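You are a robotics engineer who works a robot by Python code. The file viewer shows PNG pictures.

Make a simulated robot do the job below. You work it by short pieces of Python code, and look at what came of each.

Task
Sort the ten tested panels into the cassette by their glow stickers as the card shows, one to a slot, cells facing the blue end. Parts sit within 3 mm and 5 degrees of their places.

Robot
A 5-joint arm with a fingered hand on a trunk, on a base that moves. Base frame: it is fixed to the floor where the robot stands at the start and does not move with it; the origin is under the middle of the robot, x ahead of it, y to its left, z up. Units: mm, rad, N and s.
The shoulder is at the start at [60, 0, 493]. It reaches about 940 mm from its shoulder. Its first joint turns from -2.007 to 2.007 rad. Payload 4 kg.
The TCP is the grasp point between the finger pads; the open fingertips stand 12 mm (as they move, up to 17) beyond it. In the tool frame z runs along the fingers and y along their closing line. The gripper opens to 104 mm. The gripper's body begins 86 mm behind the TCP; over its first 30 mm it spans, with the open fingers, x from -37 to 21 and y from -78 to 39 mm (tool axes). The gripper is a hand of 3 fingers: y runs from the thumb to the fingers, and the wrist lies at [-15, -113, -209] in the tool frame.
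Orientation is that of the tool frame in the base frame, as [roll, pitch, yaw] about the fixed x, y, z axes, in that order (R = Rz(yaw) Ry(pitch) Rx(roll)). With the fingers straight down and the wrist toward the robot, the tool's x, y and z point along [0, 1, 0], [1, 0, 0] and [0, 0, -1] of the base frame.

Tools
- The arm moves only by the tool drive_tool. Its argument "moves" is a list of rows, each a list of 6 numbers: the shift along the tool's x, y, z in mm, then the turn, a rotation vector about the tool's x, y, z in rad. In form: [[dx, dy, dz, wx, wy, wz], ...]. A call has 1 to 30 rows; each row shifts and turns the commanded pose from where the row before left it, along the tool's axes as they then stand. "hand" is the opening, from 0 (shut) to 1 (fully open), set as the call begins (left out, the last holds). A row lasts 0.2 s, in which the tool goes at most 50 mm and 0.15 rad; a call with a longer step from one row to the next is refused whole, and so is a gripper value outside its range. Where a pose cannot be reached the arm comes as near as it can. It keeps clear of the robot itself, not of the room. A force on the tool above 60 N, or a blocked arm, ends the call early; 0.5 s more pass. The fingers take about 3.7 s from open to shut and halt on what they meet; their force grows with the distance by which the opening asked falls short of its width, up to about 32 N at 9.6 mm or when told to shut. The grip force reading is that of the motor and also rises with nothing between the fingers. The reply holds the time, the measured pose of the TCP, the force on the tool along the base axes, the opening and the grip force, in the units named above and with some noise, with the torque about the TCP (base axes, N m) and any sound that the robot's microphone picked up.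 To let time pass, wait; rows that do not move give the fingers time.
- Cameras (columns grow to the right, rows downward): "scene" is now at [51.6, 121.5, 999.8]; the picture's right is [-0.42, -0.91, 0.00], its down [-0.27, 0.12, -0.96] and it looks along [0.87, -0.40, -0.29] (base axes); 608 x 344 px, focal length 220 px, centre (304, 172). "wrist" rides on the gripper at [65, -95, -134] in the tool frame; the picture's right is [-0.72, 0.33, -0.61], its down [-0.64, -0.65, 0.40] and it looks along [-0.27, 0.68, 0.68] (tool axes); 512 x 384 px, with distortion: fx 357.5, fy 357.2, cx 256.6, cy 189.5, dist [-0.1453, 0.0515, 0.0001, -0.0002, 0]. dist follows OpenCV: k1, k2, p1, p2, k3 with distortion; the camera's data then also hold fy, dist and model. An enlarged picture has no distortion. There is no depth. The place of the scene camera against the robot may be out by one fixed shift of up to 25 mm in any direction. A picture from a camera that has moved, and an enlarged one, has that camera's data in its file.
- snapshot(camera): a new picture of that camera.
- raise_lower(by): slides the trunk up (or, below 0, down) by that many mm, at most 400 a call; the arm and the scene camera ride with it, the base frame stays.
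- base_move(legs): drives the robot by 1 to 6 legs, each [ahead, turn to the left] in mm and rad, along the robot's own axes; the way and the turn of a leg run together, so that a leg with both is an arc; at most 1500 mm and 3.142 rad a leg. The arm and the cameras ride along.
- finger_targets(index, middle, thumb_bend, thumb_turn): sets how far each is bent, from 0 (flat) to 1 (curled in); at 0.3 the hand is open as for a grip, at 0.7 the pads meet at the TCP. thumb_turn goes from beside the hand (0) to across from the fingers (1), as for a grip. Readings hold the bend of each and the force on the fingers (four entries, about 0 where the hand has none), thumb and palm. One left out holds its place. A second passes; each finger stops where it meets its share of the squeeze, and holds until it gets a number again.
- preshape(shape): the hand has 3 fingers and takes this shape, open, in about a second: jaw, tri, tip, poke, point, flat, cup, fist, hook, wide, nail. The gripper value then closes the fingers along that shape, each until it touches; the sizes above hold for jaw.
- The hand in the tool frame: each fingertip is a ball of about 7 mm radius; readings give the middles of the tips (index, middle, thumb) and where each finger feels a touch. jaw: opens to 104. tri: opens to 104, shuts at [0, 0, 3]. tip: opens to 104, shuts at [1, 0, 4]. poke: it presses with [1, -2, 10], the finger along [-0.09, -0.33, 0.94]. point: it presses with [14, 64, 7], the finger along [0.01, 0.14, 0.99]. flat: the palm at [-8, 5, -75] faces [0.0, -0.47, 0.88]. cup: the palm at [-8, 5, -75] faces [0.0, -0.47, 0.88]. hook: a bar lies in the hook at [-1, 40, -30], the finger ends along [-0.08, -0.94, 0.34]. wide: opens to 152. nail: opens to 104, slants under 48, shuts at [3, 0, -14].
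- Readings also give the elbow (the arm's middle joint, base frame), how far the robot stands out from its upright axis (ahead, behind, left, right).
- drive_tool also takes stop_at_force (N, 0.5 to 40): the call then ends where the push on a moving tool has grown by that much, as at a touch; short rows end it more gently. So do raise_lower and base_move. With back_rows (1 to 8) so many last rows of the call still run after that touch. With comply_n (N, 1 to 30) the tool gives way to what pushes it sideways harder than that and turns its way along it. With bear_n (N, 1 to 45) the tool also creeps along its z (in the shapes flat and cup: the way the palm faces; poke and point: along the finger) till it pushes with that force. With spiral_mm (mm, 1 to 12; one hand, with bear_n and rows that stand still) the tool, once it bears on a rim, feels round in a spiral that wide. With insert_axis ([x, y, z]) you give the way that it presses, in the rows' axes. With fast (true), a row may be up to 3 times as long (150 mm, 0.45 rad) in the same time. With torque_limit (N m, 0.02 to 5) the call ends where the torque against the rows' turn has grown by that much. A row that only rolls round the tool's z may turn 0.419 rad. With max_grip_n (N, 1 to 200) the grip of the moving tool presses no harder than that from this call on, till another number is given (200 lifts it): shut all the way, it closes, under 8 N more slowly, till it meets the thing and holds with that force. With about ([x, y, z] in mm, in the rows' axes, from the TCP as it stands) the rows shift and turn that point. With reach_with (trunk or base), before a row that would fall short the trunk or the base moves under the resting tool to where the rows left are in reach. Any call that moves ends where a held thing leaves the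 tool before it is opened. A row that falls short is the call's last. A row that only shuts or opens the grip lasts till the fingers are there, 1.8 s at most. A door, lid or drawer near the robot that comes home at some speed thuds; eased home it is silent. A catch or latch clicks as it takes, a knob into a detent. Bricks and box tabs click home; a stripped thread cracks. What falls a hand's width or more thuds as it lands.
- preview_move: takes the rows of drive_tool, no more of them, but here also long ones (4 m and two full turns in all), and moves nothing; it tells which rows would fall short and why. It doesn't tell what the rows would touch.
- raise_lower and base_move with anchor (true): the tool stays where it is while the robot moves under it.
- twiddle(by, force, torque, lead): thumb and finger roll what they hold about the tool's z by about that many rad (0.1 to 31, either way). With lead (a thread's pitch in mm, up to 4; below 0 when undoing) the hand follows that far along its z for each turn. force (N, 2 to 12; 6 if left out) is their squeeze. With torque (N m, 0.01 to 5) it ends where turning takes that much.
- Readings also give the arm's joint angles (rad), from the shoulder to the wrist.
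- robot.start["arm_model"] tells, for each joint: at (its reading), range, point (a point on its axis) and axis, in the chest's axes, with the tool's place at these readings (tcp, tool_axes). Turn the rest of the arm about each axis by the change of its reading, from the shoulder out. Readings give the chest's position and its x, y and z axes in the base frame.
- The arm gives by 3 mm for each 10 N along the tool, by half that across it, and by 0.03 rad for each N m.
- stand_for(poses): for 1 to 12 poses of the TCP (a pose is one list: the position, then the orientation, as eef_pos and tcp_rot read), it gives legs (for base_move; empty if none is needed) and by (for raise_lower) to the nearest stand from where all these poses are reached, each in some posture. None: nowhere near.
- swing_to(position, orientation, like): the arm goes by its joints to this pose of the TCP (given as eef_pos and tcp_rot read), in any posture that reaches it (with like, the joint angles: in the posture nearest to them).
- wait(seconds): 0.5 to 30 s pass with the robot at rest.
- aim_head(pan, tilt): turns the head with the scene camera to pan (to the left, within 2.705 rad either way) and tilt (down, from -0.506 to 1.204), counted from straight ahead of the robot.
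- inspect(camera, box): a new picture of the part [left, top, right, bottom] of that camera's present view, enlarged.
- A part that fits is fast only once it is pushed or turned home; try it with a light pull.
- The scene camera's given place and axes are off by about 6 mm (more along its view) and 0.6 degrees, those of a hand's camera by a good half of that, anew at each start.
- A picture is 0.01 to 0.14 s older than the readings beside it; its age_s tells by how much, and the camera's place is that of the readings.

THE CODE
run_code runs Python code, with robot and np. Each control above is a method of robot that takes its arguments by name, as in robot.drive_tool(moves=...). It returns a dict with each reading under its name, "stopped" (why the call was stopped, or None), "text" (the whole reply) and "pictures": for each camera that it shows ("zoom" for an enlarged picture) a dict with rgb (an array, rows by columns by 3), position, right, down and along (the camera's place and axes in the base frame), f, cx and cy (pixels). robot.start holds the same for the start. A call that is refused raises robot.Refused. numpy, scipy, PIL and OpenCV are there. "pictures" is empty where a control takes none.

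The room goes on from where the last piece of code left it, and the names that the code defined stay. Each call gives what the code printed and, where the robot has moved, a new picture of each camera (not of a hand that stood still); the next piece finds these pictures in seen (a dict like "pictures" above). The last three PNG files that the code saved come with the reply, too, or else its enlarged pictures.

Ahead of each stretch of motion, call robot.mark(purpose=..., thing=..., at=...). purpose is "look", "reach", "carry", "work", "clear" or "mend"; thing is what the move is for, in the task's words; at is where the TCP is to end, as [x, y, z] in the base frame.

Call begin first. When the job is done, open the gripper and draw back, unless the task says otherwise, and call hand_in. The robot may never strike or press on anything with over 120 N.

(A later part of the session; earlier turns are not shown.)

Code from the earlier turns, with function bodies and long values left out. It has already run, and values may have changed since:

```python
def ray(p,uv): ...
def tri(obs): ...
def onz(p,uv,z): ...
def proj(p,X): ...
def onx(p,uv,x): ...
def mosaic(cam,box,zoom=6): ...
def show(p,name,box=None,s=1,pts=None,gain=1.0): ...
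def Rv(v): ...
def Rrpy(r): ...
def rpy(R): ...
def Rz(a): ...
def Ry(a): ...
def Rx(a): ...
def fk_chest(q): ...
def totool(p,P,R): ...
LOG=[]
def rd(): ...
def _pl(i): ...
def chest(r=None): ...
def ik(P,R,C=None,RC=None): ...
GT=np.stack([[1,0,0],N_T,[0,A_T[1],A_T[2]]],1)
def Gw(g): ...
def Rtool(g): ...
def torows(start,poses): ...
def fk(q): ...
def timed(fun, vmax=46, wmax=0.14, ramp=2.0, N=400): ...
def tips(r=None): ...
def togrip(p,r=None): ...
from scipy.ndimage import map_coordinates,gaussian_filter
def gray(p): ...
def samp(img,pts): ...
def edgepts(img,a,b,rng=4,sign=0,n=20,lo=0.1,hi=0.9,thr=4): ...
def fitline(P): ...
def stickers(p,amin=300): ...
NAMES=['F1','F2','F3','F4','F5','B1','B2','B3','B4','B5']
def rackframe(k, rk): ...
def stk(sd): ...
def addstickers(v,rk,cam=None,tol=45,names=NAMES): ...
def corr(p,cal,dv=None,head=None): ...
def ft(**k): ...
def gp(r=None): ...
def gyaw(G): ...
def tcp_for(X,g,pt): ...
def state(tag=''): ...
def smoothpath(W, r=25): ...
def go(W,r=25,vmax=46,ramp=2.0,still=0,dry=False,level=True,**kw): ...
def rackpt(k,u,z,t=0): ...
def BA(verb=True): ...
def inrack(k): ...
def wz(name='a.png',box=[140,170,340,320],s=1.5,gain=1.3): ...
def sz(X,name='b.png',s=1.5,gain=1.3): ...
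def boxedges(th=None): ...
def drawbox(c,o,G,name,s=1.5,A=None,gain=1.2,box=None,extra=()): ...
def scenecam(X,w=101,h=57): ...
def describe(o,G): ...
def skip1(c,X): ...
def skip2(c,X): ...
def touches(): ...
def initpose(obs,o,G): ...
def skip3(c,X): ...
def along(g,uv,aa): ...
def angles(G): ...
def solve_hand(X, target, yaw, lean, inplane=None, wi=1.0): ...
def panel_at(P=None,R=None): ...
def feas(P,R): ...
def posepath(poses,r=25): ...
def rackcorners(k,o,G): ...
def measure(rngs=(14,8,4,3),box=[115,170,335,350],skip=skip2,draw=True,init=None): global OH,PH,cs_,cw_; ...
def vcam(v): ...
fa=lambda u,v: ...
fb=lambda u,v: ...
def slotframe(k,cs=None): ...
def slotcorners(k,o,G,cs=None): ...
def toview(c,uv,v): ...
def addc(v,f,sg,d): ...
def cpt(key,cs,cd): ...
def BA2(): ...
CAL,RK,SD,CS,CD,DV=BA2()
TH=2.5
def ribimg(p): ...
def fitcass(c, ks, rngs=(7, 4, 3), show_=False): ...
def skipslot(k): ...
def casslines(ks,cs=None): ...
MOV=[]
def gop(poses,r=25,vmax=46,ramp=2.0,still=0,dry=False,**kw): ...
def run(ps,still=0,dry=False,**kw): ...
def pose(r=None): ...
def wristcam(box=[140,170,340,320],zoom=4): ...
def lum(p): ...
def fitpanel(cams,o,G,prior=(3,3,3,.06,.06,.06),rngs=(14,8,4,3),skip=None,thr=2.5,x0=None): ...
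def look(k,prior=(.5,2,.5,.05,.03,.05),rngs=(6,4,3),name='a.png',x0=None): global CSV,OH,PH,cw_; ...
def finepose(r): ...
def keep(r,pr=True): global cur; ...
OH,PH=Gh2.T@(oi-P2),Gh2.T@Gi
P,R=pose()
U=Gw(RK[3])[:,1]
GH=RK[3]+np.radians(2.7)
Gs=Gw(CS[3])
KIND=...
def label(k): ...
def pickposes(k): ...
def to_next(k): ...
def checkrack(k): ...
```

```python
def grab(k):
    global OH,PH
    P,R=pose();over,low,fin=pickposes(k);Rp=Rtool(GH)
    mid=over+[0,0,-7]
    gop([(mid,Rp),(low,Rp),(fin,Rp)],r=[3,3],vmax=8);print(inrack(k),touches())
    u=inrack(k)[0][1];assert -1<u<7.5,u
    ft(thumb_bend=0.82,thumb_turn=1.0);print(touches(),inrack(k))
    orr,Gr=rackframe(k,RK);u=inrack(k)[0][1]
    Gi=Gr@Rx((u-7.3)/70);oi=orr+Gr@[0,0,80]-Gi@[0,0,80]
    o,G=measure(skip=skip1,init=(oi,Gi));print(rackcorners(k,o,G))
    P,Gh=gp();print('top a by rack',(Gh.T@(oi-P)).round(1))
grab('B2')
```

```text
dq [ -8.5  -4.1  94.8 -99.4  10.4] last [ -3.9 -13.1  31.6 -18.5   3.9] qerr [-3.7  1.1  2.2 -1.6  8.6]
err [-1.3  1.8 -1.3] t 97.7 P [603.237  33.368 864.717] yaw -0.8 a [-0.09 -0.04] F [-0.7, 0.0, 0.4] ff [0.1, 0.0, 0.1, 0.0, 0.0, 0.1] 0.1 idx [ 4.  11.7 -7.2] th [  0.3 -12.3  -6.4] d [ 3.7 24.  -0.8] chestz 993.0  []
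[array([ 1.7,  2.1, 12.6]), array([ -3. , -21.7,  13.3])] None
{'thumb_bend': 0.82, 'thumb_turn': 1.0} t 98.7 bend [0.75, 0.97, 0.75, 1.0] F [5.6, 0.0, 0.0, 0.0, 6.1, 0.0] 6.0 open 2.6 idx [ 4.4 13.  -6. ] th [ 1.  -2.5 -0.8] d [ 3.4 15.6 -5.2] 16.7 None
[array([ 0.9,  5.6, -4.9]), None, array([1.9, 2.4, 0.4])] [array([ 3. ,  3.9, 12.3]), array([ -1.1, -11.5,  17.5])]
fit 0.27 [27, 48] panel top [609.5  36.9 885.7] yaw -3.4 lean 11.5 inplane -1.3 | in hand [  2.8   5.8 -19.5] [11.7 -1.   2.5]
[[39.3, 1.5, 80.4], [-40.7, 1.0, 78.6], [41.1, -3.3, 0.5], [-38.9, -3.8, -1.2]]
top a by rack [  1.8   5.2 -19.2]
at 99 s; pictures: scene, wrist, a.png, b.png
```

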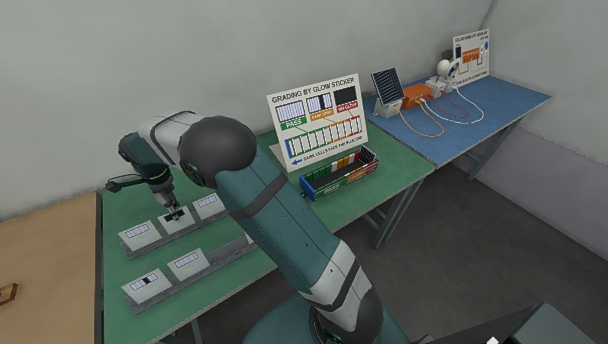

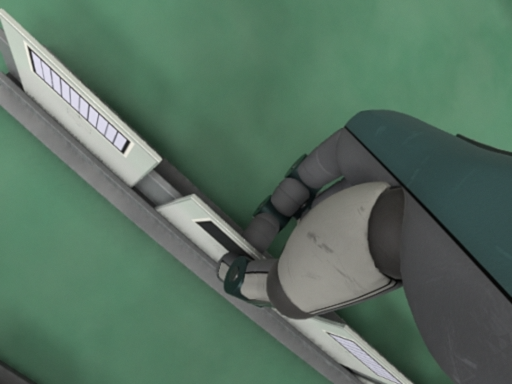

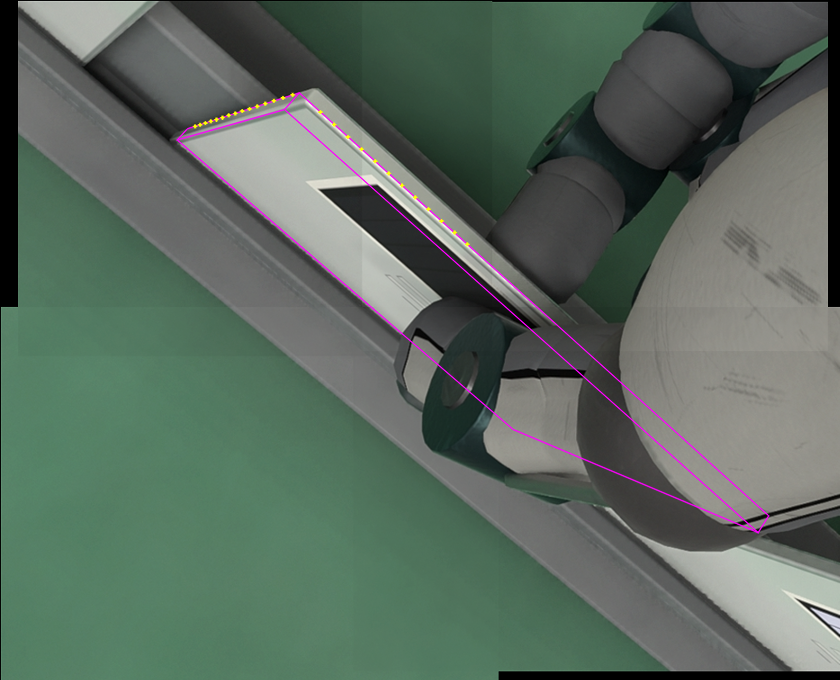

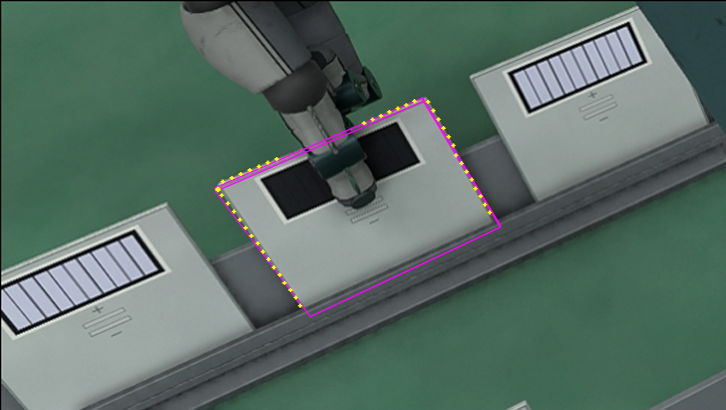

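```python
def carry(k,slot,lean=7.0):
    global OH,PH
    P,R=pose();Gh=R@GT;orr,Gr=rackframe(k,RK);u=inrack(k)[0][1]
    Gi=Gr@Rx((u-7.3)/70);oi=orr+Gr@[0,0,80]-Gi@[0,0,80];h=Gh.T@(oi-P)
    OH=np.array([h[0],tips()[0][1]-7.4-TH+14*np.tan(np.radians(lean)),h[2]]);PH=Rv(np.radians([lean,1,2.5]))
    s,Gs=slotframe(slot);ge=CS[3]+np.radians(2.5)
    Pe=tcp_for(s+[0,0,13],ge,OH+PH@[0,TH/2,80]);Re=Rtool(ge)
    robot.mark(purpose='carry',thing='%s panel to slot %d'%(KIND[k],slot),at=tcp_for(s-[0,0,43],ge,OH+[0,TH/2,80]).tolist())
    zc=963
    a=P+U*3.5+[0,0,14];b=np.r_[(P+U*4)[:2],zc+8];c=np.r_[(Pe+Gs[:,1]*14)[:2],zc]
    f=posepath([(P,R),(a,R),(b,R),(c,Re),(Pe,Re)],[5,22,35])
    ps=[feas(*p) for p in timed(f,vmax=42,ramp=4)]
    # clearance of the carried panel over what stands in the racks and the cassette
    worst=99
    for p in [f(x) for x in np.linspace(0,1,150)]:
        o,G=panel_at(*p)
        for t in np.linspace(-40,40,9):
            X=o+G@[t,TH/2,80]
            for kk in NAMES:
                if kk==k or kk in DONE: continue
                o2,G2=rackframe(kk,RK);v=G2.T@(X-o2);worst=min(worst,np.linalg.norm(v-np.clip(v,[-40,0,0],[40,TH,80])))
    print('clearance',round(worst,1));assert worst>8
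    run(ps);print(touches())
def findpanel(k):
    global OH,PH
    c=wristcam([115,90,300,290]);o0,G0=panel_at();best=None
    for l in np.radians([-6,-4,-2,0,2,4,6]):
        for ip in np.radians([-2,0,2]):
            try: o,G,A,e=fitpanel([c],o0,G0,prior=(1.5,2,.3,.1,.04,.06),skip=skipslot(k),rngs=(14,8,4,3),x0=[0,0,0,l,ip,0])
            except Exception: continue
            sc=0
            for cc,X,U_,N in A:
                r_=((proj(cc,o+X@G.T)-U_)*N).sum(1);sc+=(np.minimum(samp(lum(cc),U_+2*N)-samp(lum(cc),U_-2*N),60)*(np.abs(r_)<0.8)).sum()
            if best is None or sc>best[0]: best=(sc,o,G)
    P,Gh=gp();OH,PH=Gh.T@(best[1]-P),Gh.T@best[2]
    return look(k,prior=(1,2,.3,.05,.03,.05),rngs=(4,3))
DONE={'F3':10}
carry('B2',9);o,G=findpanel(9)
```

```text
clearance 16.9
dq [ 1195.    -76.4   -39.6   117.  -2767.5] last [ 10.7  32.2   4.2 -36.4 -13.9] qerr [ 0.1 10.6 -9.6 -1.4 -0.9]
err [ 2.4 -2.  -2.9] t 103.8 P [ 481.18  -628.8    919.257] yaw 89.3 a [0.09 0.07] F [0.2, 0.8, -0.6] ff [6.1, 0.1, 0.1, 0.0, 6.0, 0.1] 6.0 idx [ 3.5 13.2 -5.6] th [ 1.  -2.5 -0.8] d [ 2.5 15.8 -4.8] chestz 993.0  ['touch: [[-0.1, 1.6, -5.6], -, [-0.7, 2.1, -1.9]]']
[array([-0.1,  4.6, -3.5]), None, array([-0.7,  2.8, -0.3])]
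dpose [ 0.4 -2.4 -0.3] cass shift [-0.78 -0.92] 75 0.23 fit 0.25 43 panel top [ 479.7 -622.7  938.3] yaw 88.0 lean 8.9 inplane 0.1 | in hand [  1.5   6.1 -19. ] [9.  0.2 1.2]
corners [[36.8, -3.3, -10.2], [-43.2, -1.5, -10.2], [37.0, 9.1, -89.3], [-43.0, 10.9, -89.2]]
at 104 s; pictures: scene, wrist, a.png
```

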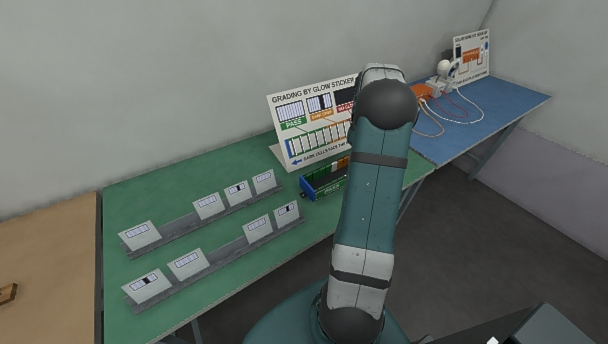

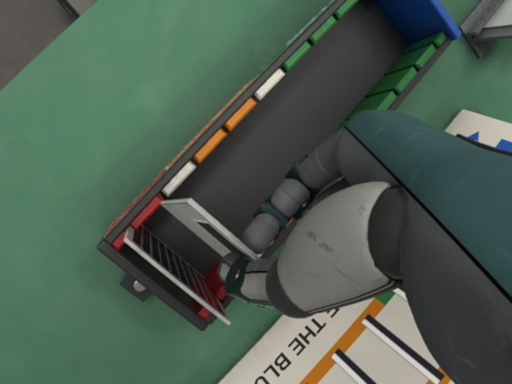

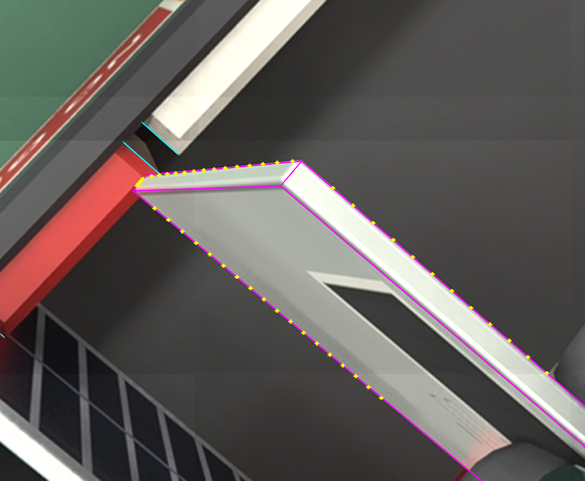

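```python
CS[2]+=1.3;CSV[2]+=1.3
def solve_ip(X,target,yaw,ip):
    f=lambda l:angles(solve_hand(X,target,yaw,l)[1]@GT@PH)[2]-ip
    l0,l1=0.0,0.15;f0,f1=f(l0),f(l1);l=l0-f0*(l1-l0)/(f1-f0)
    return solve_hand(X,target,yaw,l)
def corner_in(k,ip=3.6,depth=2.6):
    s,Gs=slotframe(k,CSV);A=(-40,TH/2,80)
    p1=solve_ip(A,s+Gs@[-38.6,0,-4],CS[3],np.radians(ip));p2=(p1[0]+Gs@[0,0,4+depth],p1[1])
    print('plan',slotcorners(k,*panel_at(*p2),CSV))
    gop([p1,p2],r=2,vmax=3.5)
    return look(k,prior=(.7,2,.3,.05,.03,.05),rngs=(8,4,3))
o,G=look(9,prior=(.7,2,.3,.05,.03,.05),rngs=(4,3))
o,G=corner_in(9)
```

```text
dpose [ 0.4 -2.4 -0.3] cass shift [-0.67 -1.09] 74 0.26 fit 0.25 43 panel top [ 479.7 -622.7  938.2] yaw 88.0 lean 8.9 inplane 0.1 | in hand [  1.5   6.1 -19. ] [9.  0.2 1.2]
corners [[36.6, -3.1, -8.9], [-43.3, -1.3, -8.8], [36.9, 9.3, -88.0], [-43.1, 11.1, -87.9]]
plan [[41.2, 0.0, -2.4], [-38.6, 0.0, 2.6], [36.3, 8.0, -81.8], [-43.5, 8.0, -76.8]]
dq [  1.1  71.9 -93.8 104.7  23.3] last [ 0.   2.7  4.5 -7.2 -0. ] qerr [ 0.4 -2.   5.  -4.2 -3.5]
err [-0.4  0.3 -0.5] t 104.9 P [ 479.843 -629.614  909.724] yaw 88.0 a [-3.15  3.43] F [0.2, 0.2, -0.3] ff [6.0, 0.1, 0.0, 0.1, 6.0, 0.0] 6.0 idx [ 3.5 13.2 -5.6] th [ 1.  -2.5 -0.8] d [ 2.5 15.8 -4.8] chestz 993.0  ['touch: [[-0.3, 1.8, -5.5], -, [0.4, 2.3, -1.3]]']
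dpose [-0.3 -0.4 -0.2] cass shift [ 0.42 -0.73] 67 0.25 fit 0.23 32 panel top [ 479.6 -624.7  929.1] yaw 87.0 lean 5.7 inplane 3.5 | in hand [  1.5   6.  -19. ] [9.  0.3 1.3]
corners [[40.6, -0.2, -1.8], [-39.3, -0.0, 3.1], [35.7, 7.8, -81.3], [-44.2, 8.0, -76.3]]
at 105 s; pictures: scene, wrist, a.png
```

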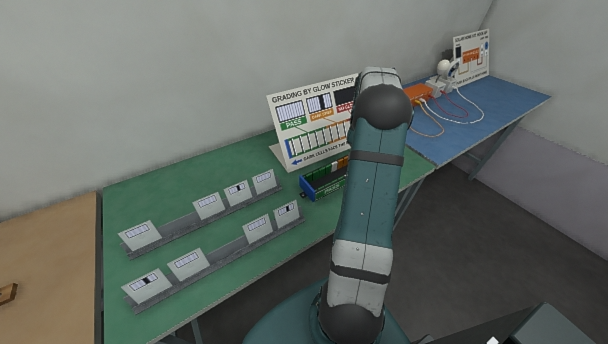

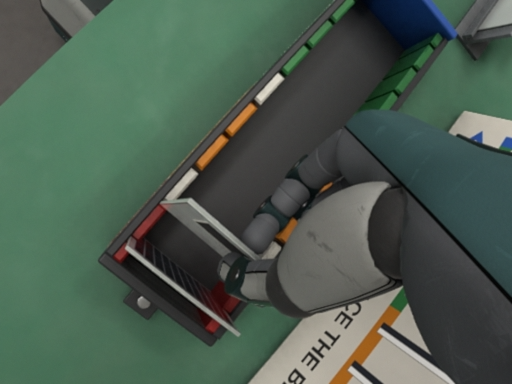

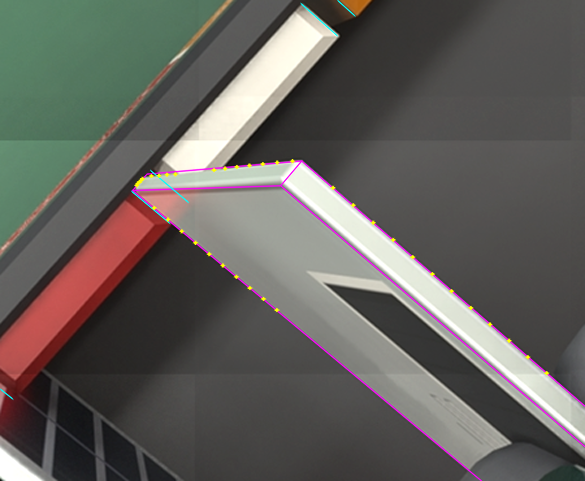

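```python
def push_home(k):
    P,R=pose();o,G=panel_at();s,Gs=slotframe(k,CSV)
    B=Gs.T@(o+G@[40,TH/2,80]-s);A=Gs.T@(o+G@[-40,TH/2,80]-s);Q=Gs.T@(o+G@[0,TH/2,12]-s)
    dt=min(0,38.6-B[0]);dn=-B[1]*0.8;d0=-B[2]
    ft_,fn,fa_=-Q[0],-Q[1]-0.9,(CD[5]-68)-Q[2]
    W=[(dt*0.5,dn*0.5,0),(dt,dn,max(0,d0-1.8)),(dt,dn,d0+0.3),(dt+0.3,dn-0.6,d0+2.2),(dt+1,dn-1.8,d0+3.8)]
    w=np.array(W[-1]);e=np.array([ft_,fn,d0+8.5])
    W+=[tuple(w+(e-w)*np.array([x,x,y])) for x,y in ((0.4,0.25),(0.8,0.55),(1,1))]
    a=e[2]
    while fa_+0.8-a>9: a+=5;W.append((ft_,fn,a))
    W+=[(ft_,fn,a+(fa_+0.8-a)*x) for x in (0.5,0.8,1)]
    run([feas(P+Gs@np.array(d),R) for d in W],stop_at_force=4.5)
    o,G=panel_at();Q=Gs.T@(o+G@[0,TH/2,12]-s);print('pinch',Q.round(1),'depth',round(Q[2]+68,1),'torque',cur['torque'])
    return Q[2]+68
dep=push_home(9);wz();
```

```text
dq [ 13.9  53.2  37.2 -90.5 -13.8] last [ 0.   4.6  4.1 -8.7  0. ] qerr [ -1.2 -10.6  -3.4  15.4   1.1]
err [0.2 1.4 7.2] t 108.5 P [ 476.073 -635.552  873.441] yaw 88.0 a [-3.14  3.56] F [1.3, 1.6, -1.1] ff [6.5, 0.0, 0.0, 0.0, 5.0, 0.0] 5.7 idx [ 3.5 12.8 -4.8] th [ 5.8 -3.6 -1.6] d [-2.3 16.3 -3.2] chestz 993.0 stopped in row 16: the force on the tool changed by as much as was asked; the commanded pose now lies on the row's line, as far along as the tool got ['touch: [[3.4, 5.0, -4.1], -, [2.9, -7.5, -18.4]]']
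pinch [ -0.1   0.5 -30.6] depth 37.4 torque [0.07, 0.03, 0.03]
at 109 s; pictures: scene, wrist, a.png
```

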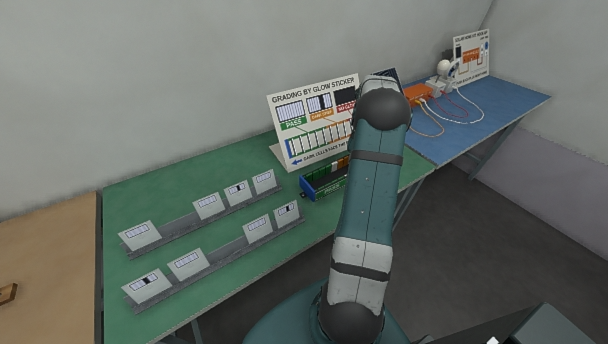

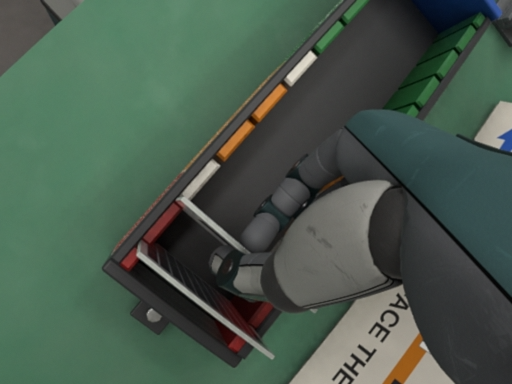

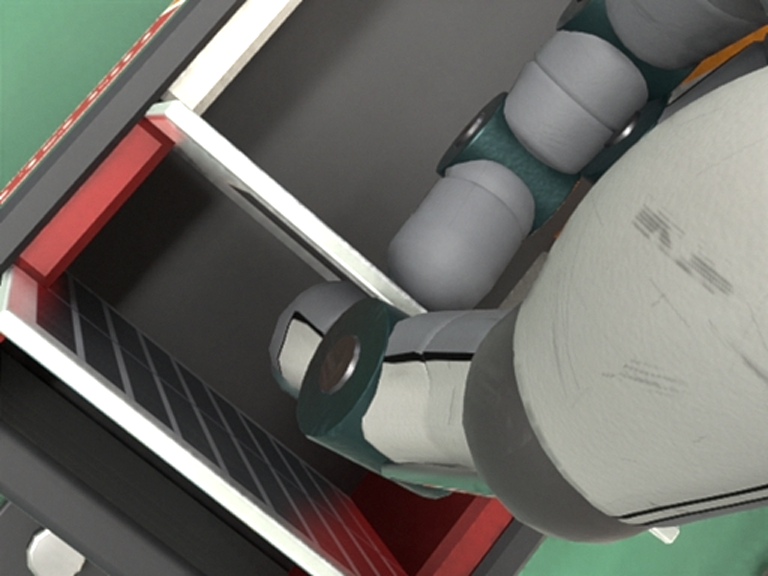

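```python
def seated(ks,box=[90,130,360,384]):
    c=wristcam(box,3);out=[]
    for k in ks:
        s,Gs=slotframe(k);img=gaussian_filter(c['rgb'].astype(float).min(2),0.7)
        out.append((k,[proj(c,s+Gs@[t,0,CD[5]-80])[0].round() for t in (40,-40)]))
    ex=[(slotframe(k)[0]+Gs@[t,-4,CD[5]-80],slotframe(k)[0]+Gs@[t,4,CD[5]-80]) for k in ks for t in (40,-40)]
    drawbox(c,None,None,'a.png',s=1.2,extra=ex);print(out);return c
c=seated([9,10])
```

```text
[(9, [array([328., 219.]), array([718., 553.])]), (10, [array([180., 387.]), array([599., 716.])])]
at 109 s; pictures: a.png
```

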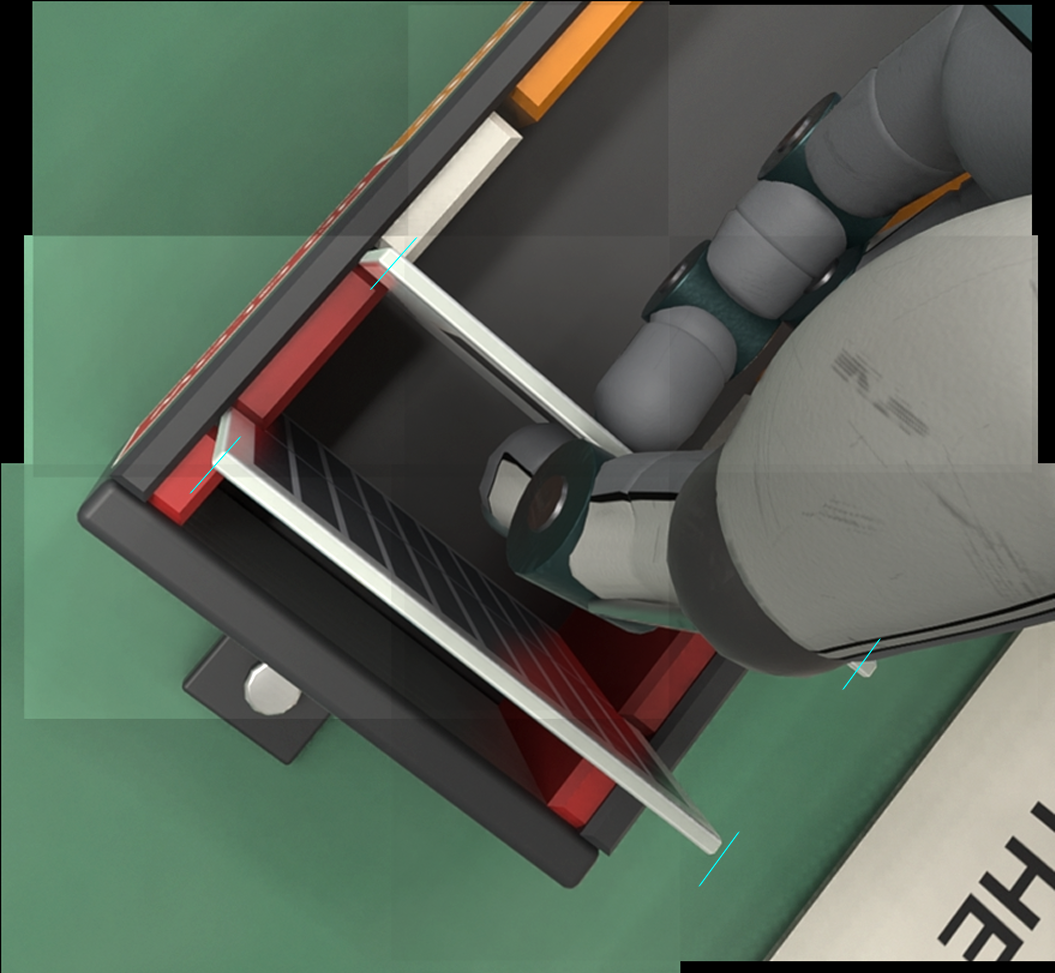

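```python
P,R=pose()
run([feas(P+Gs@np.array(d),R) for d in [(-0.8,-0.5,0.8),(-1,-0.6,3.5),(-1,-0.6,6),(-1,-0.6,7.3)]],stop_at_force=7)
o,G=panel_at();Q=Gs.T@(o+G@[0,TH/2,12]-slotframe(9)[0]);print(Q,Q[2]+68)
if Q[2]+68>42:
    P,R=pose();robot.mark(purpose='clear',thing='no glow panel in slot 9',at=(P+[0,0,50]).tolist())
    ft(thumb_bend=0.67,thumb_turn=1.0);print(touches());c=seated([9,10])
```

```text
dq [ -1.   11.8   1.6 -13.3   1. ] last [-0.   4.3  3.8 -8.2  0. ] qerr [ 0.2 -1.8  2.1  0.1 -0.9]
err [-0.2  1.1  0.6] t 109.7 P [ 476.79  -635.111  866.783] yaw 88.1 a [-3.1   3.59] F [0.9, 5.0, 1.7] ff [9.3, 0.1, 0.0, 0.1, 5.6, 0.0] 7.7 idx [ 2.6 14.7 -4.2] th [ 5.8 -3.6 -1.6] d [-3.2 18.3 -2.6] chestz 993.1  ['touch: [[3.5, 3.6, -5.9], -, [4.3, -7.4, -17.6]]']
[ -0.332   0.283 -23.964] 44.03646182142131
{'thumb_bend': 0.67, 'thumb_turn': 1.0} t 111.0 bend [0.74, 0.97, 0.64, 1.0] F [1.6, 0.1, 0.0, 0.0, 0.2, 0.0] 1.0 open 14.6 idx [ 2.6 14.7 -4.2] th [  4.6 -14.7  -7.3] d [-2.  29.4  3.1] 29.6 None
[array([ 4.1,  6.7, -1.8]), None, array([  8.5, -22.5, -10.3])]
[(9, [array([345., 216.]), array([750., 561.])]), (10, [array([191., 392.]), array([628., 731.])])]
at 111 s; pictures: scene, wrist, a.png
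```

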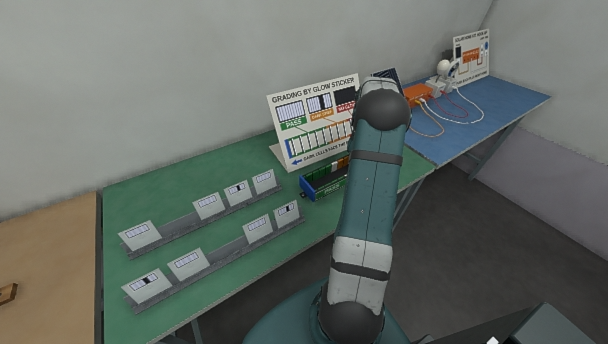

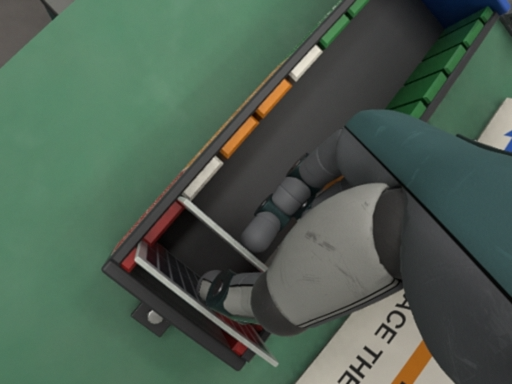

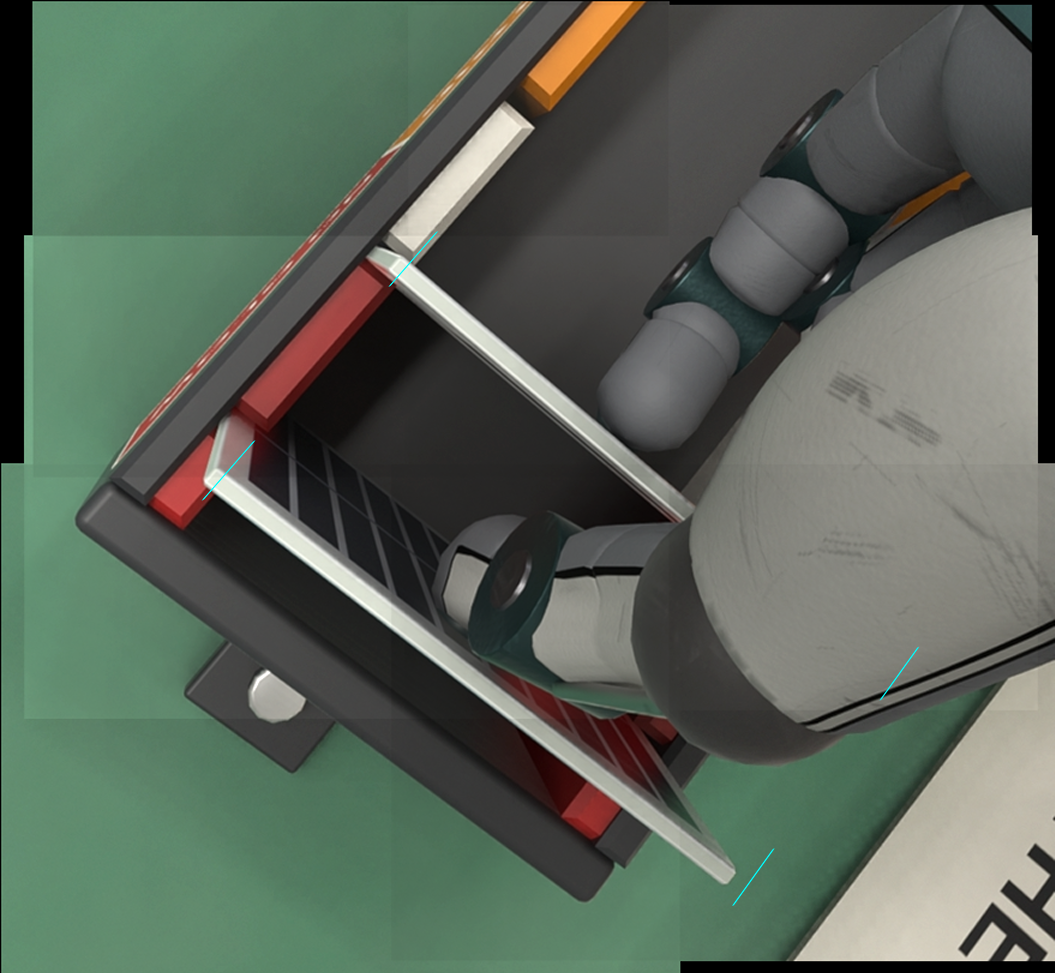

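```python
DONE['B2']=9
def to_next(k,reset=None):
    if reset is None: reset=tips()[0][2]>-6.3
    P,R=pose();Rp=Rtool(GH);top=rackpt(k,1.2,0)
    over=tcp_for(top,GH,[4,0,12]);fin=tcp_for(rackpt(k,3.5,0),GH,[4,11,-18.5])
    a=P+Gs@[0,2.5,-1.5];c=over+[0,0,40]
    if reset:
        b=P+Gs@[0,2.8,-36]
        run([feas(*p) for p in [(a,R),(P+Gs@[0,2.8,-10],R),(P+Gs@[0,2.8,-26],R),(b,R)]])
        robot.mark(purpose='reach',thing=label(k),at=fin.tolist())
        P,R=pose();f=posepath([(P,R),(P+Gs@[0,8,-30],R),(c,Rp),(over,Rp)],[28,30])
        run([feas(*p) for p in timed(f,vmax=46,ramp=2.5)],hand=0.0)
        ft(thumb_bend=0.62,thumb_turn=1.0)
    else:
        robot.mark(purpose='reach',thing=label(k),at=fin.tolist())
        b=P+Gs@[0,2.8,-70];f=posepath([(a,R),(b,R),(c,Rp),(over,Rp)],[35,30])
        run([feas(a,R)]+[feas(*p) for p in timed(f,vmax=46,ramp=3)])
    print(inrack(k))
to_next('F1');checkrack('F1')
def casscheck(name='c.png',s=2.5):
    c=scenecam(slotframe(5.5)[0]+[0,0,5],101,70)
    ex=[(slotframe(k)[0]+Gs@[40,0,CD[5]-80],slotframe(k)[0]+Gs@[-40,0,CD[5]-80]) for k in DONE.values()]
    drawbox(c,None,None,name,s=s,extra=ex,gain=1.5,box=[60,30,560,400]);return c
casscheck();
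```

```text
dq [ -3.7 -43.8 -31.4  75.2   3.7] last [  0.  -26.6 -31.4  58.   -0. ] qerr [-1.7  0.4  0.7  0.5 -2. ]
err [ 0.9  1.  -0.7] t 112.3 P [ 476.297 -633.378  901.548] yaw 88.0 a [-3.13  3.57] F [-0.7, 0.7, -1.0] ff [0.0, 0.0, 0.0, 0.0, 0.0, 0.1] 0.0 idx [ 2.6 14.7 -4.2] th [ -0.4 -11.6  -5.6] d [ 3.  26.3  1.4] chestz 993.0  []
dq [-1518.2  -248.8   418.3  -252.4  3063.4] last [-12.7  51.9  23.9 -75.2  29.2] qerr [-3.2 -1.2  9.4 -4.1  5.1]
err [-2.7 -0.4 -2.3] t 116.9 P [456.911 138.043 894.124] yaw -0.6 a [-0.14 -0.22] F [1.0, -0.3, -0.5] ff [0.0, 0.1, 0.1, 0.0, 0.0, 0.1] 2.7 idx [ 4.  12.2 -8.9] th [  2.1   3.  -17.1] d [1.9 9.2 8.3] chestz 993.1  []
{'thumb_bend': 0.62, 'thumb_turn': 1.0} t 118.2 bend [0.77, 0.97, 0.61, 1.0] F [0.1, 0.0, 0.0, 0.0, 0.0, 0.1] 0.1 open 1.3 idx [ 3.7 10.1 -9.9] th [ 5.8 -6.1 -8.5] d [-2.1 16.2 -1.4] 16.4 None
[array([ -0.5,   8.6, -19.8]), array([  0.9,  -7.7, -18.4])]
seen shift [-0.6 -1.2  0. ] 0.07 24
at 118 s; pictures: scene, wrist, a.png, c.png
```

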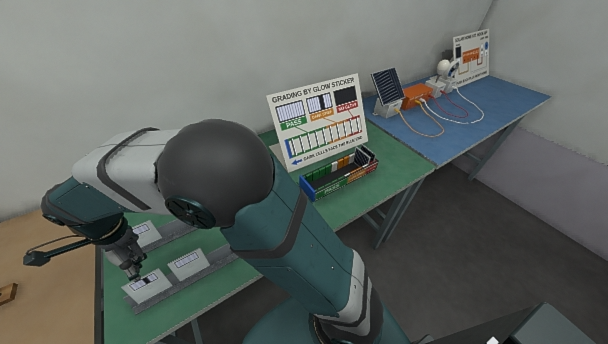

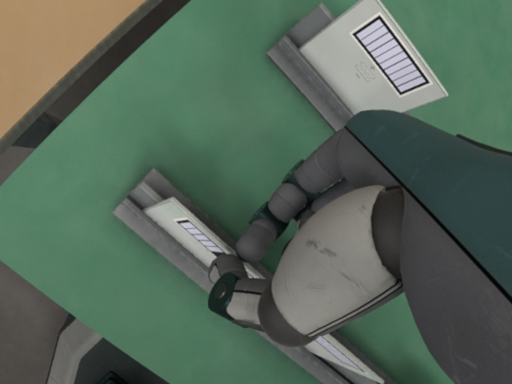

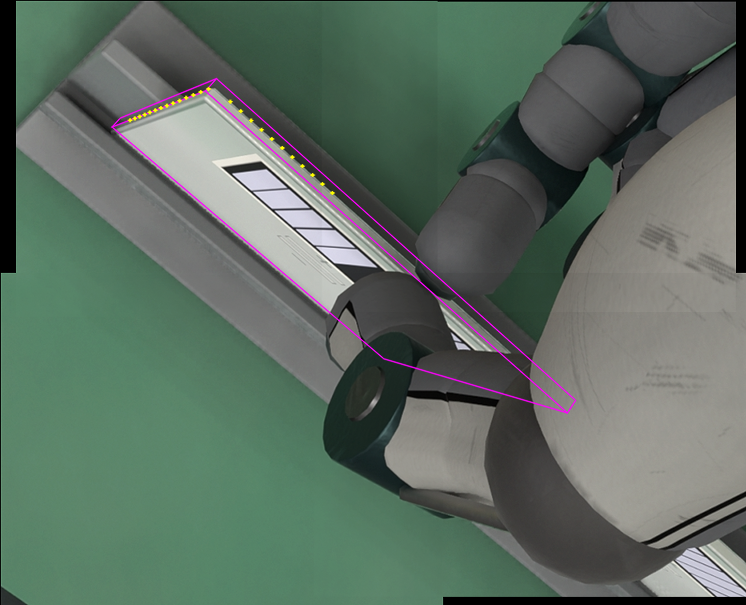

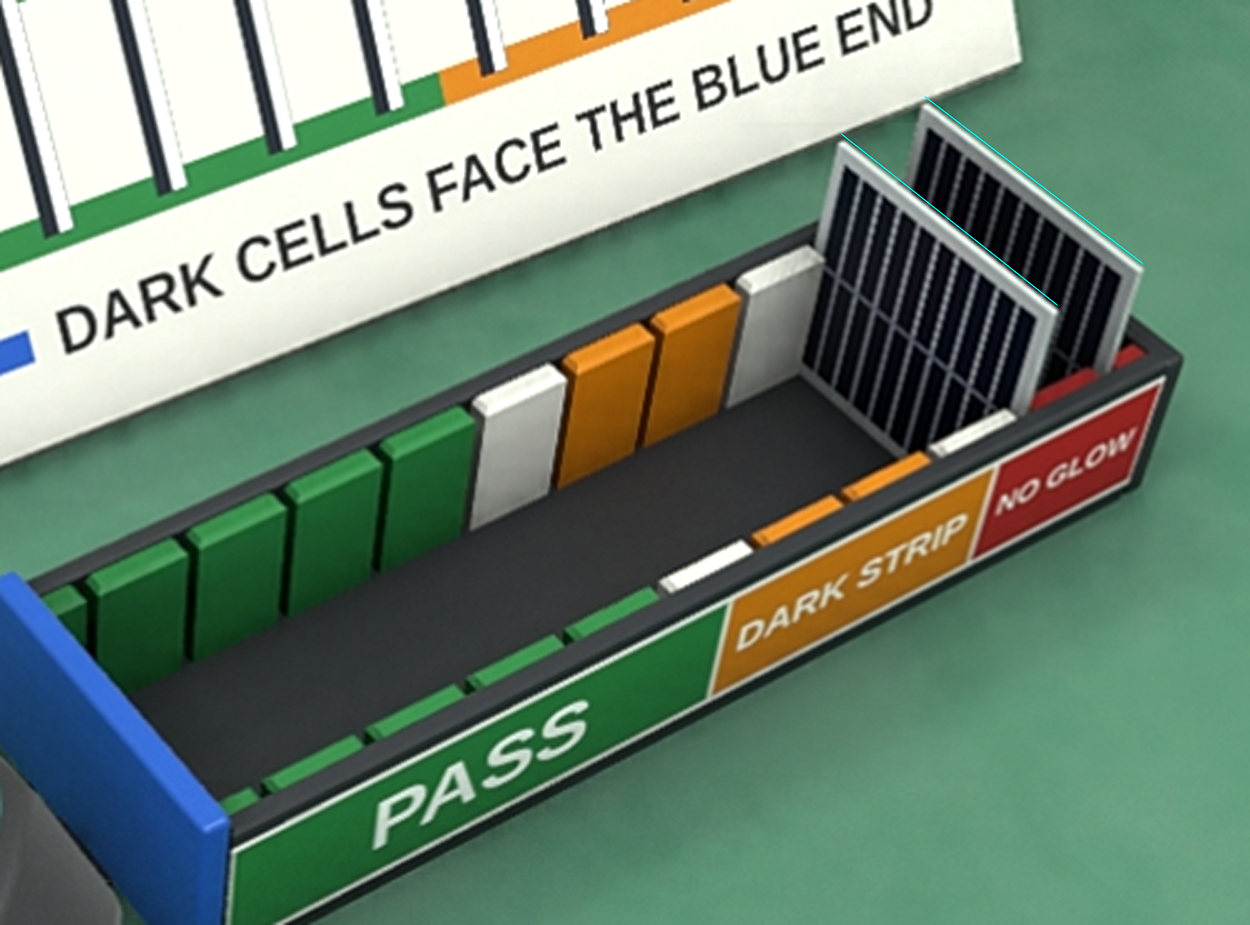

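```python
def grab(k,du=0.0,dt=0.0):
    P,R=pose();Rp=Rtool(GH);I=tips()[0];late=tips()[2][1]>-11
    top=rackpt(k,1.2+du,0,dt);nm=I[1]-7.4-4.0
    mid=tcp_for(top,GH,[3.5,nm,4]);low=tcp_for(top,GH,[3.5,nm+1.2,-14]);fin=tcp_for(rackpt(k,3+du,0,dt),GH,[3.5,I[1],-18.3])
    if late:
        ps=[(P+(mid-P)*x,Rp) for x in np.linspace(0,1,7)[1:]]+timed(posepath([(mid,Rp),(low,Rp),(fin,Rp)],3),vmax=6,ramp=1.5)
    else: ps=timed(posepath([(P,R),(mid,Rp),(low,Rp),(fin,Rp)],3),vmax=7,ramp=1.5)
    run([feas(*p) for p in ps]);print(inrack(k),touches())
    u=inrack(k)[0][1]-du;assert -0.5<u<7 and max(cur['finger forces'])<1,u
    ft(thumb_bend=0.82,thumb_turn=1.0);print(touches(),inrack(k))
    T=tips();ok=cur['finger forces'][4]>4 and abs(T[2][0]-2.8)<3.5 and T[2][2]-T[0][2]>3.8
    print('grip ok',ok);return ok
if grab('F1',-0.6,-0.3):
    z=sz(rackpt('F1',-10,-25),'b.png',s=1)
    carry('F1',8,lean=9.5);o,G=findpanel(8)
```

```text
dq [ -8.7  27.3  48.1 -78.6   7.3] last [ -9.   -7.8  24.1 -16.3   9. ] qerr [  7.2   9.2 -12.9   5.7  -6.3]
err [ 4.6 -0.9 -0.6] t 120.9 P [455.296 137.805 865.61 ] yaw -0.6 a [-0.05 -0.12] F [0.4, 1.3, 0.0] ff [0.1, 0.1, 0.0, 0.0, 0.0, 0.1] 0.0 idx [ 3.7 10.1 -9.9] th [  3.1 -13.8  -8. ] d [ 0.6 23.9 -1.9] chestz 993.0  []
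[array([-0.7,  7. ,  9. ]), array([ -2.4, -16.8,  10.9])] None
Traceback (most recent call last):
  File "code78", line 14, in <module>
    if grab('F1',-0.6,-0.3):
       ~~~~^^^^^^^^^^^^^^^^
  File "code78", line 10, in grab
    u=inrack(k)[0][1]-du;assert -0.5<u<7 and max(cur['finger forces'])<1,u
                                ^^^^^^^^^^^^^^^^^^^^^^^^^^^^^^^^^^^^^^^^
AssertionError: 7.6
at 121 s; pictures: scene, wrist
```

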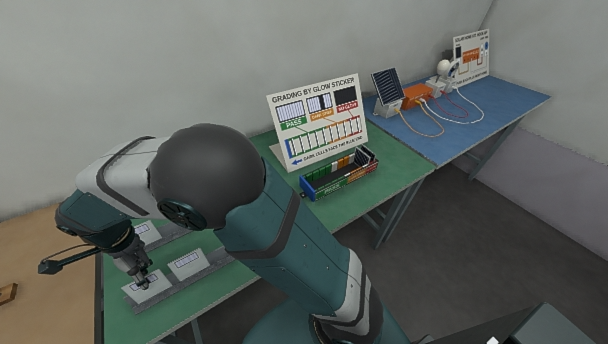

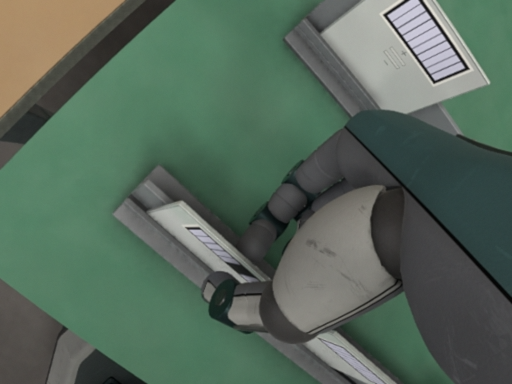

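```python
for L in LOG:
    if 'fine' in L:
        q=ik(*L['fine'],*chest(L))[0];print(L['clock'],((q-np.array(L['joint angles']))[[0,1,3,5,6]]*1e3).round(0),end=' | ')
print()
for m in MOV[-9:]: print((((m['j1']-m['j0'])[[0,1,3,5,6]]-(m['Q'][-1]-m['Q'][0]))*1e3).round(0),m['stopped'] is not None)
def close(k):
    ft(thumb_bend=0.82,thumb_turn=1.0);print(touches(),inrack(k))
    T=tips();ok=cur['finger forces'][4]>4 and abs(T[2][0]-2.8)<3.5 and T[2][2]-T[0][2]>3.8
    print('grip ok',ok);return ok
P,R=pose();run([feas(P-U*x,R) for x in (2,3.8)]);print(inrack('F1'))
if close('F1'):
    z=sz(rackpt('F1',-10,-25),'b.png',s=1)
    carry('F1',8,lean=9.5);o,G=findpanel(8)
```

```text
81.5 [ 1. -0.  1. -2. -1.] | 82.8 [ 2. -0.  1.  2. -0.] | 84.0 [-0. -5.  6. -0.  1.] | 85.3 [ 1. -1.  2. -1.  0.] | 87.2 [ 1. -1.  2.  1.  0.] | 89.9 [-0.  2. -4.  0.  3.] | 91.2 [ 2.  2. -1. -1. -2.] | 95.8 [-0. -3.  4. -1.  0.] | 97.7 [-0.  1. -0.  1.  0.] | 98.7 [-1.  0. -1. -0.  2.] | 103.8 [ 2.  4. -3.  0.  1.] | 104.9 [ 1. -1.  2. -2. -0.] | 108.5 [-0. -1.  3. -2.  1.] | 109.7 [-1. -4.  6. -3.  1.] | 111.0 [ 2. -2.  3. -2.  1.] | 112.3 [ 1. -3.  5.  1.  1.] | 116.9 [-3. -2.  6. -3.  3.] | 118.2 [-3. -1.  4. -3.  4.] | 120.9 [ 1.  2.  2. -3. -0.] | 
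[  4.  13. -15.  11.  -6.] False
[-4. -3.  6. -4.  9.] False
[-3.  6. -7. -2.  1.] False
[ 1.  3. -0. -2. -2.] False
[  0. -10.  -4.  15.  -0.] True
[ 1.  1. -2.  1. -1.] False
[-0.  2. -2. -2. -2.] False
[ 0. -2.  9. -1.  3.] False
[  4.   6. -10.   7.  -2.] False
dq [-4.9 -6.9 11.1 -4.1  4.9] last [-4.9 -6.9 11.1 -4.1  4.9] qerr [-3.1 -2.7  0.3  2.6  2.5]
err [-1.   0.5  1.2] t 121.7 P [450.505 138.499 866.848] yaw -0.6 a [-0.03 -0.16] F [-0.5, -0.1, -0.5] ff [0.1, 0.1, 0.0, 0.0, 0.0, 0.0] 0.0 idx [ 3.7 10.1 -9.9] th [  3.1 -13.8  -8. ] d [ 0.6 23.9 -1.9] chestz 993.0  []
[array([-0.3,  2.2,  7.7]), array([ -2. , -21.6,   9.6])]
{'thumb_bend': 0.82, 'thumb_turn': 1.0} t 122.6 bend [0.77, 0.97, 0.69, 1.0] F [5.8, 0.1, 0.0, 0.0, 6.4, 0.0] 6.1 open 3.0 idx [  4.2  10.6 -10.1] th [ 3.4 -6.6 -3.1] d [ 0.8 17.2 -7. ] 18.5 None
[array([ 2.8,  3.4, -7.3]), None, array([ 4.1, -0.8, -1.6])] [array([-0.8,  2.5,  6.9]), array([ -2.4, -14.6,  13.8])]
grip ok True
clearance 18.9
dq [ 1465.9    71.6  -287.3   213.2 -3034.1] last [ 11.6  32.3   3.4 -35.7 -15.1] qerr [ -4.4  15.4 -12.2   3.2   0.5]
err [ 3.7  0.  -4.5] t 128.0 P [ 487.968 -591.623  919.572] yaw 89.4 a [-0.23  0.31] F [0.1, -0.5, -0.2] ff [6.9, 0.0, 0.0, 0.0, 6.9, 0.0] 6.8 idx [ 3.9 12.1 -9.1] th [ 4.1 -4.7 -2.1] d [-0.2 16.7 -6.9] chestz 993.0  ['touch: [[4.1, -0.9, -6.7], -, [3.1, -2.9, -6.6]]']
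[array([ 4.1,  3.3, -5.9]), None, array([ 3.1,  1.7, -7. ])]
dpose [ 0.6  0.6 -0.5] cass shift [-0.54  0.02] 73 0.49 fit 0.09 46 panel top [ 485.  -589.5  937.8] yaw 88.0 lean 4.0 inplane 2.3 | in hand [  3.    2.2 -18.2] [4.3 2.1 1.5]
corners [[36.3, 6.2, -9.4], [-43.6, 7.8, -6.2], [33.3, 11.8, -89.1], [-46.6, 13.4, -86.0]]
at 128 s; pictures: scene, wrist, b.png, a.png
```

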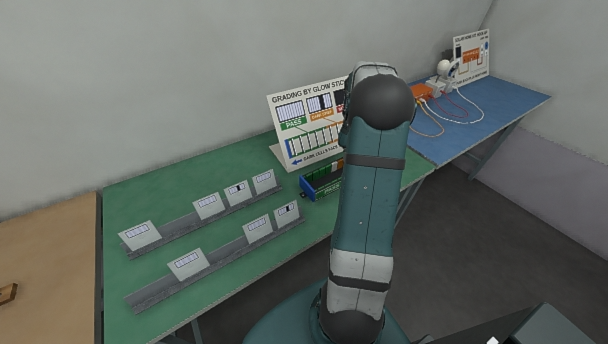

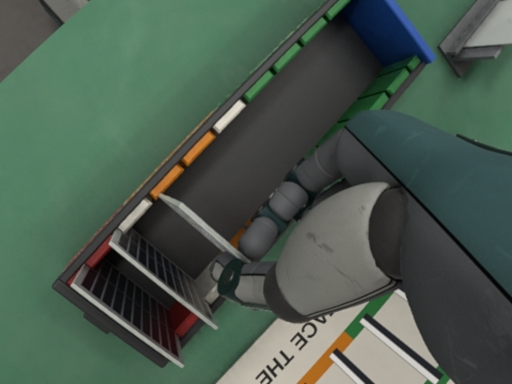

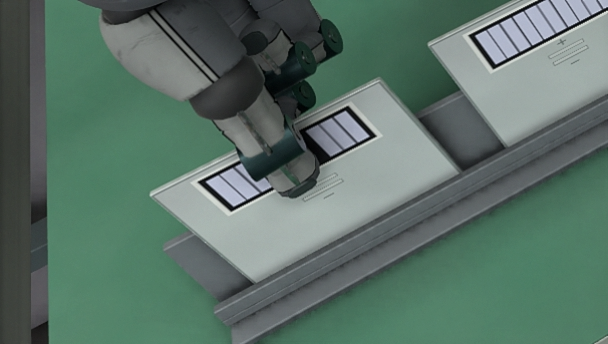

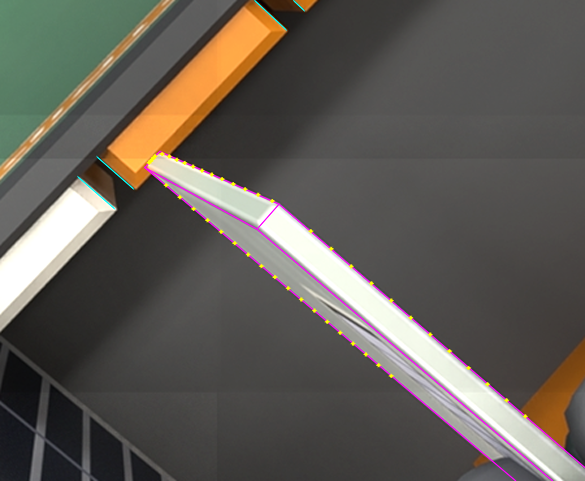

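```python
o,G=corner_in(8)
```

```text
plan [[41.2, 0.0, -2.4], [-38.6, 0.0, 2.6], [36.2, 4.1, -82.1], [-43.6, 4.1, -77.1]]
dq [ 14.8  38.5 -38.6  29.8   6.1] last [-0.   3.   4.1 -7.1  0. ] qerr [ 0.9 -4.4  4.3 -1.5 -0.1]
err [-0.5  0.6  0.9] t 129.7 P [ 483.548 -599.067  912.406] yaw 88.2 a [-1.3   1.51] F [0.5, 0.7, -1.1] ff [6.9, 0.0, 0.0, 0.0, 6.8, 0.0] 7.3 idx [ 3.9 12.1 -9.1] th [ 4.1 -4.7 -2.1] d [-0.2 16.7 -6.9] chestz 993.0  ['touch: [[4.4, -1.2, -7.2], -, [3.1, -3.6, -6.3]]']
dpose [-0.1  0.   0.4] cass shift [-0.46  0.26] 69 0.02 fit 0.1 46 panel top [ 480.9 -597.2  930.7] yaw 86.8 lean 2.9 inplane 3.4 | in hand [  3.1   2.2 -18.2] [4.3 2.  1.5]
corners [[41.5, 0.4, -3.1], [-38.4, 0.4, 1.6], [36.8, 4.4, -82.9], [-43.1, 4.4, -78.1]]
at 130 s; pictures: scene, wrist, a.png
```

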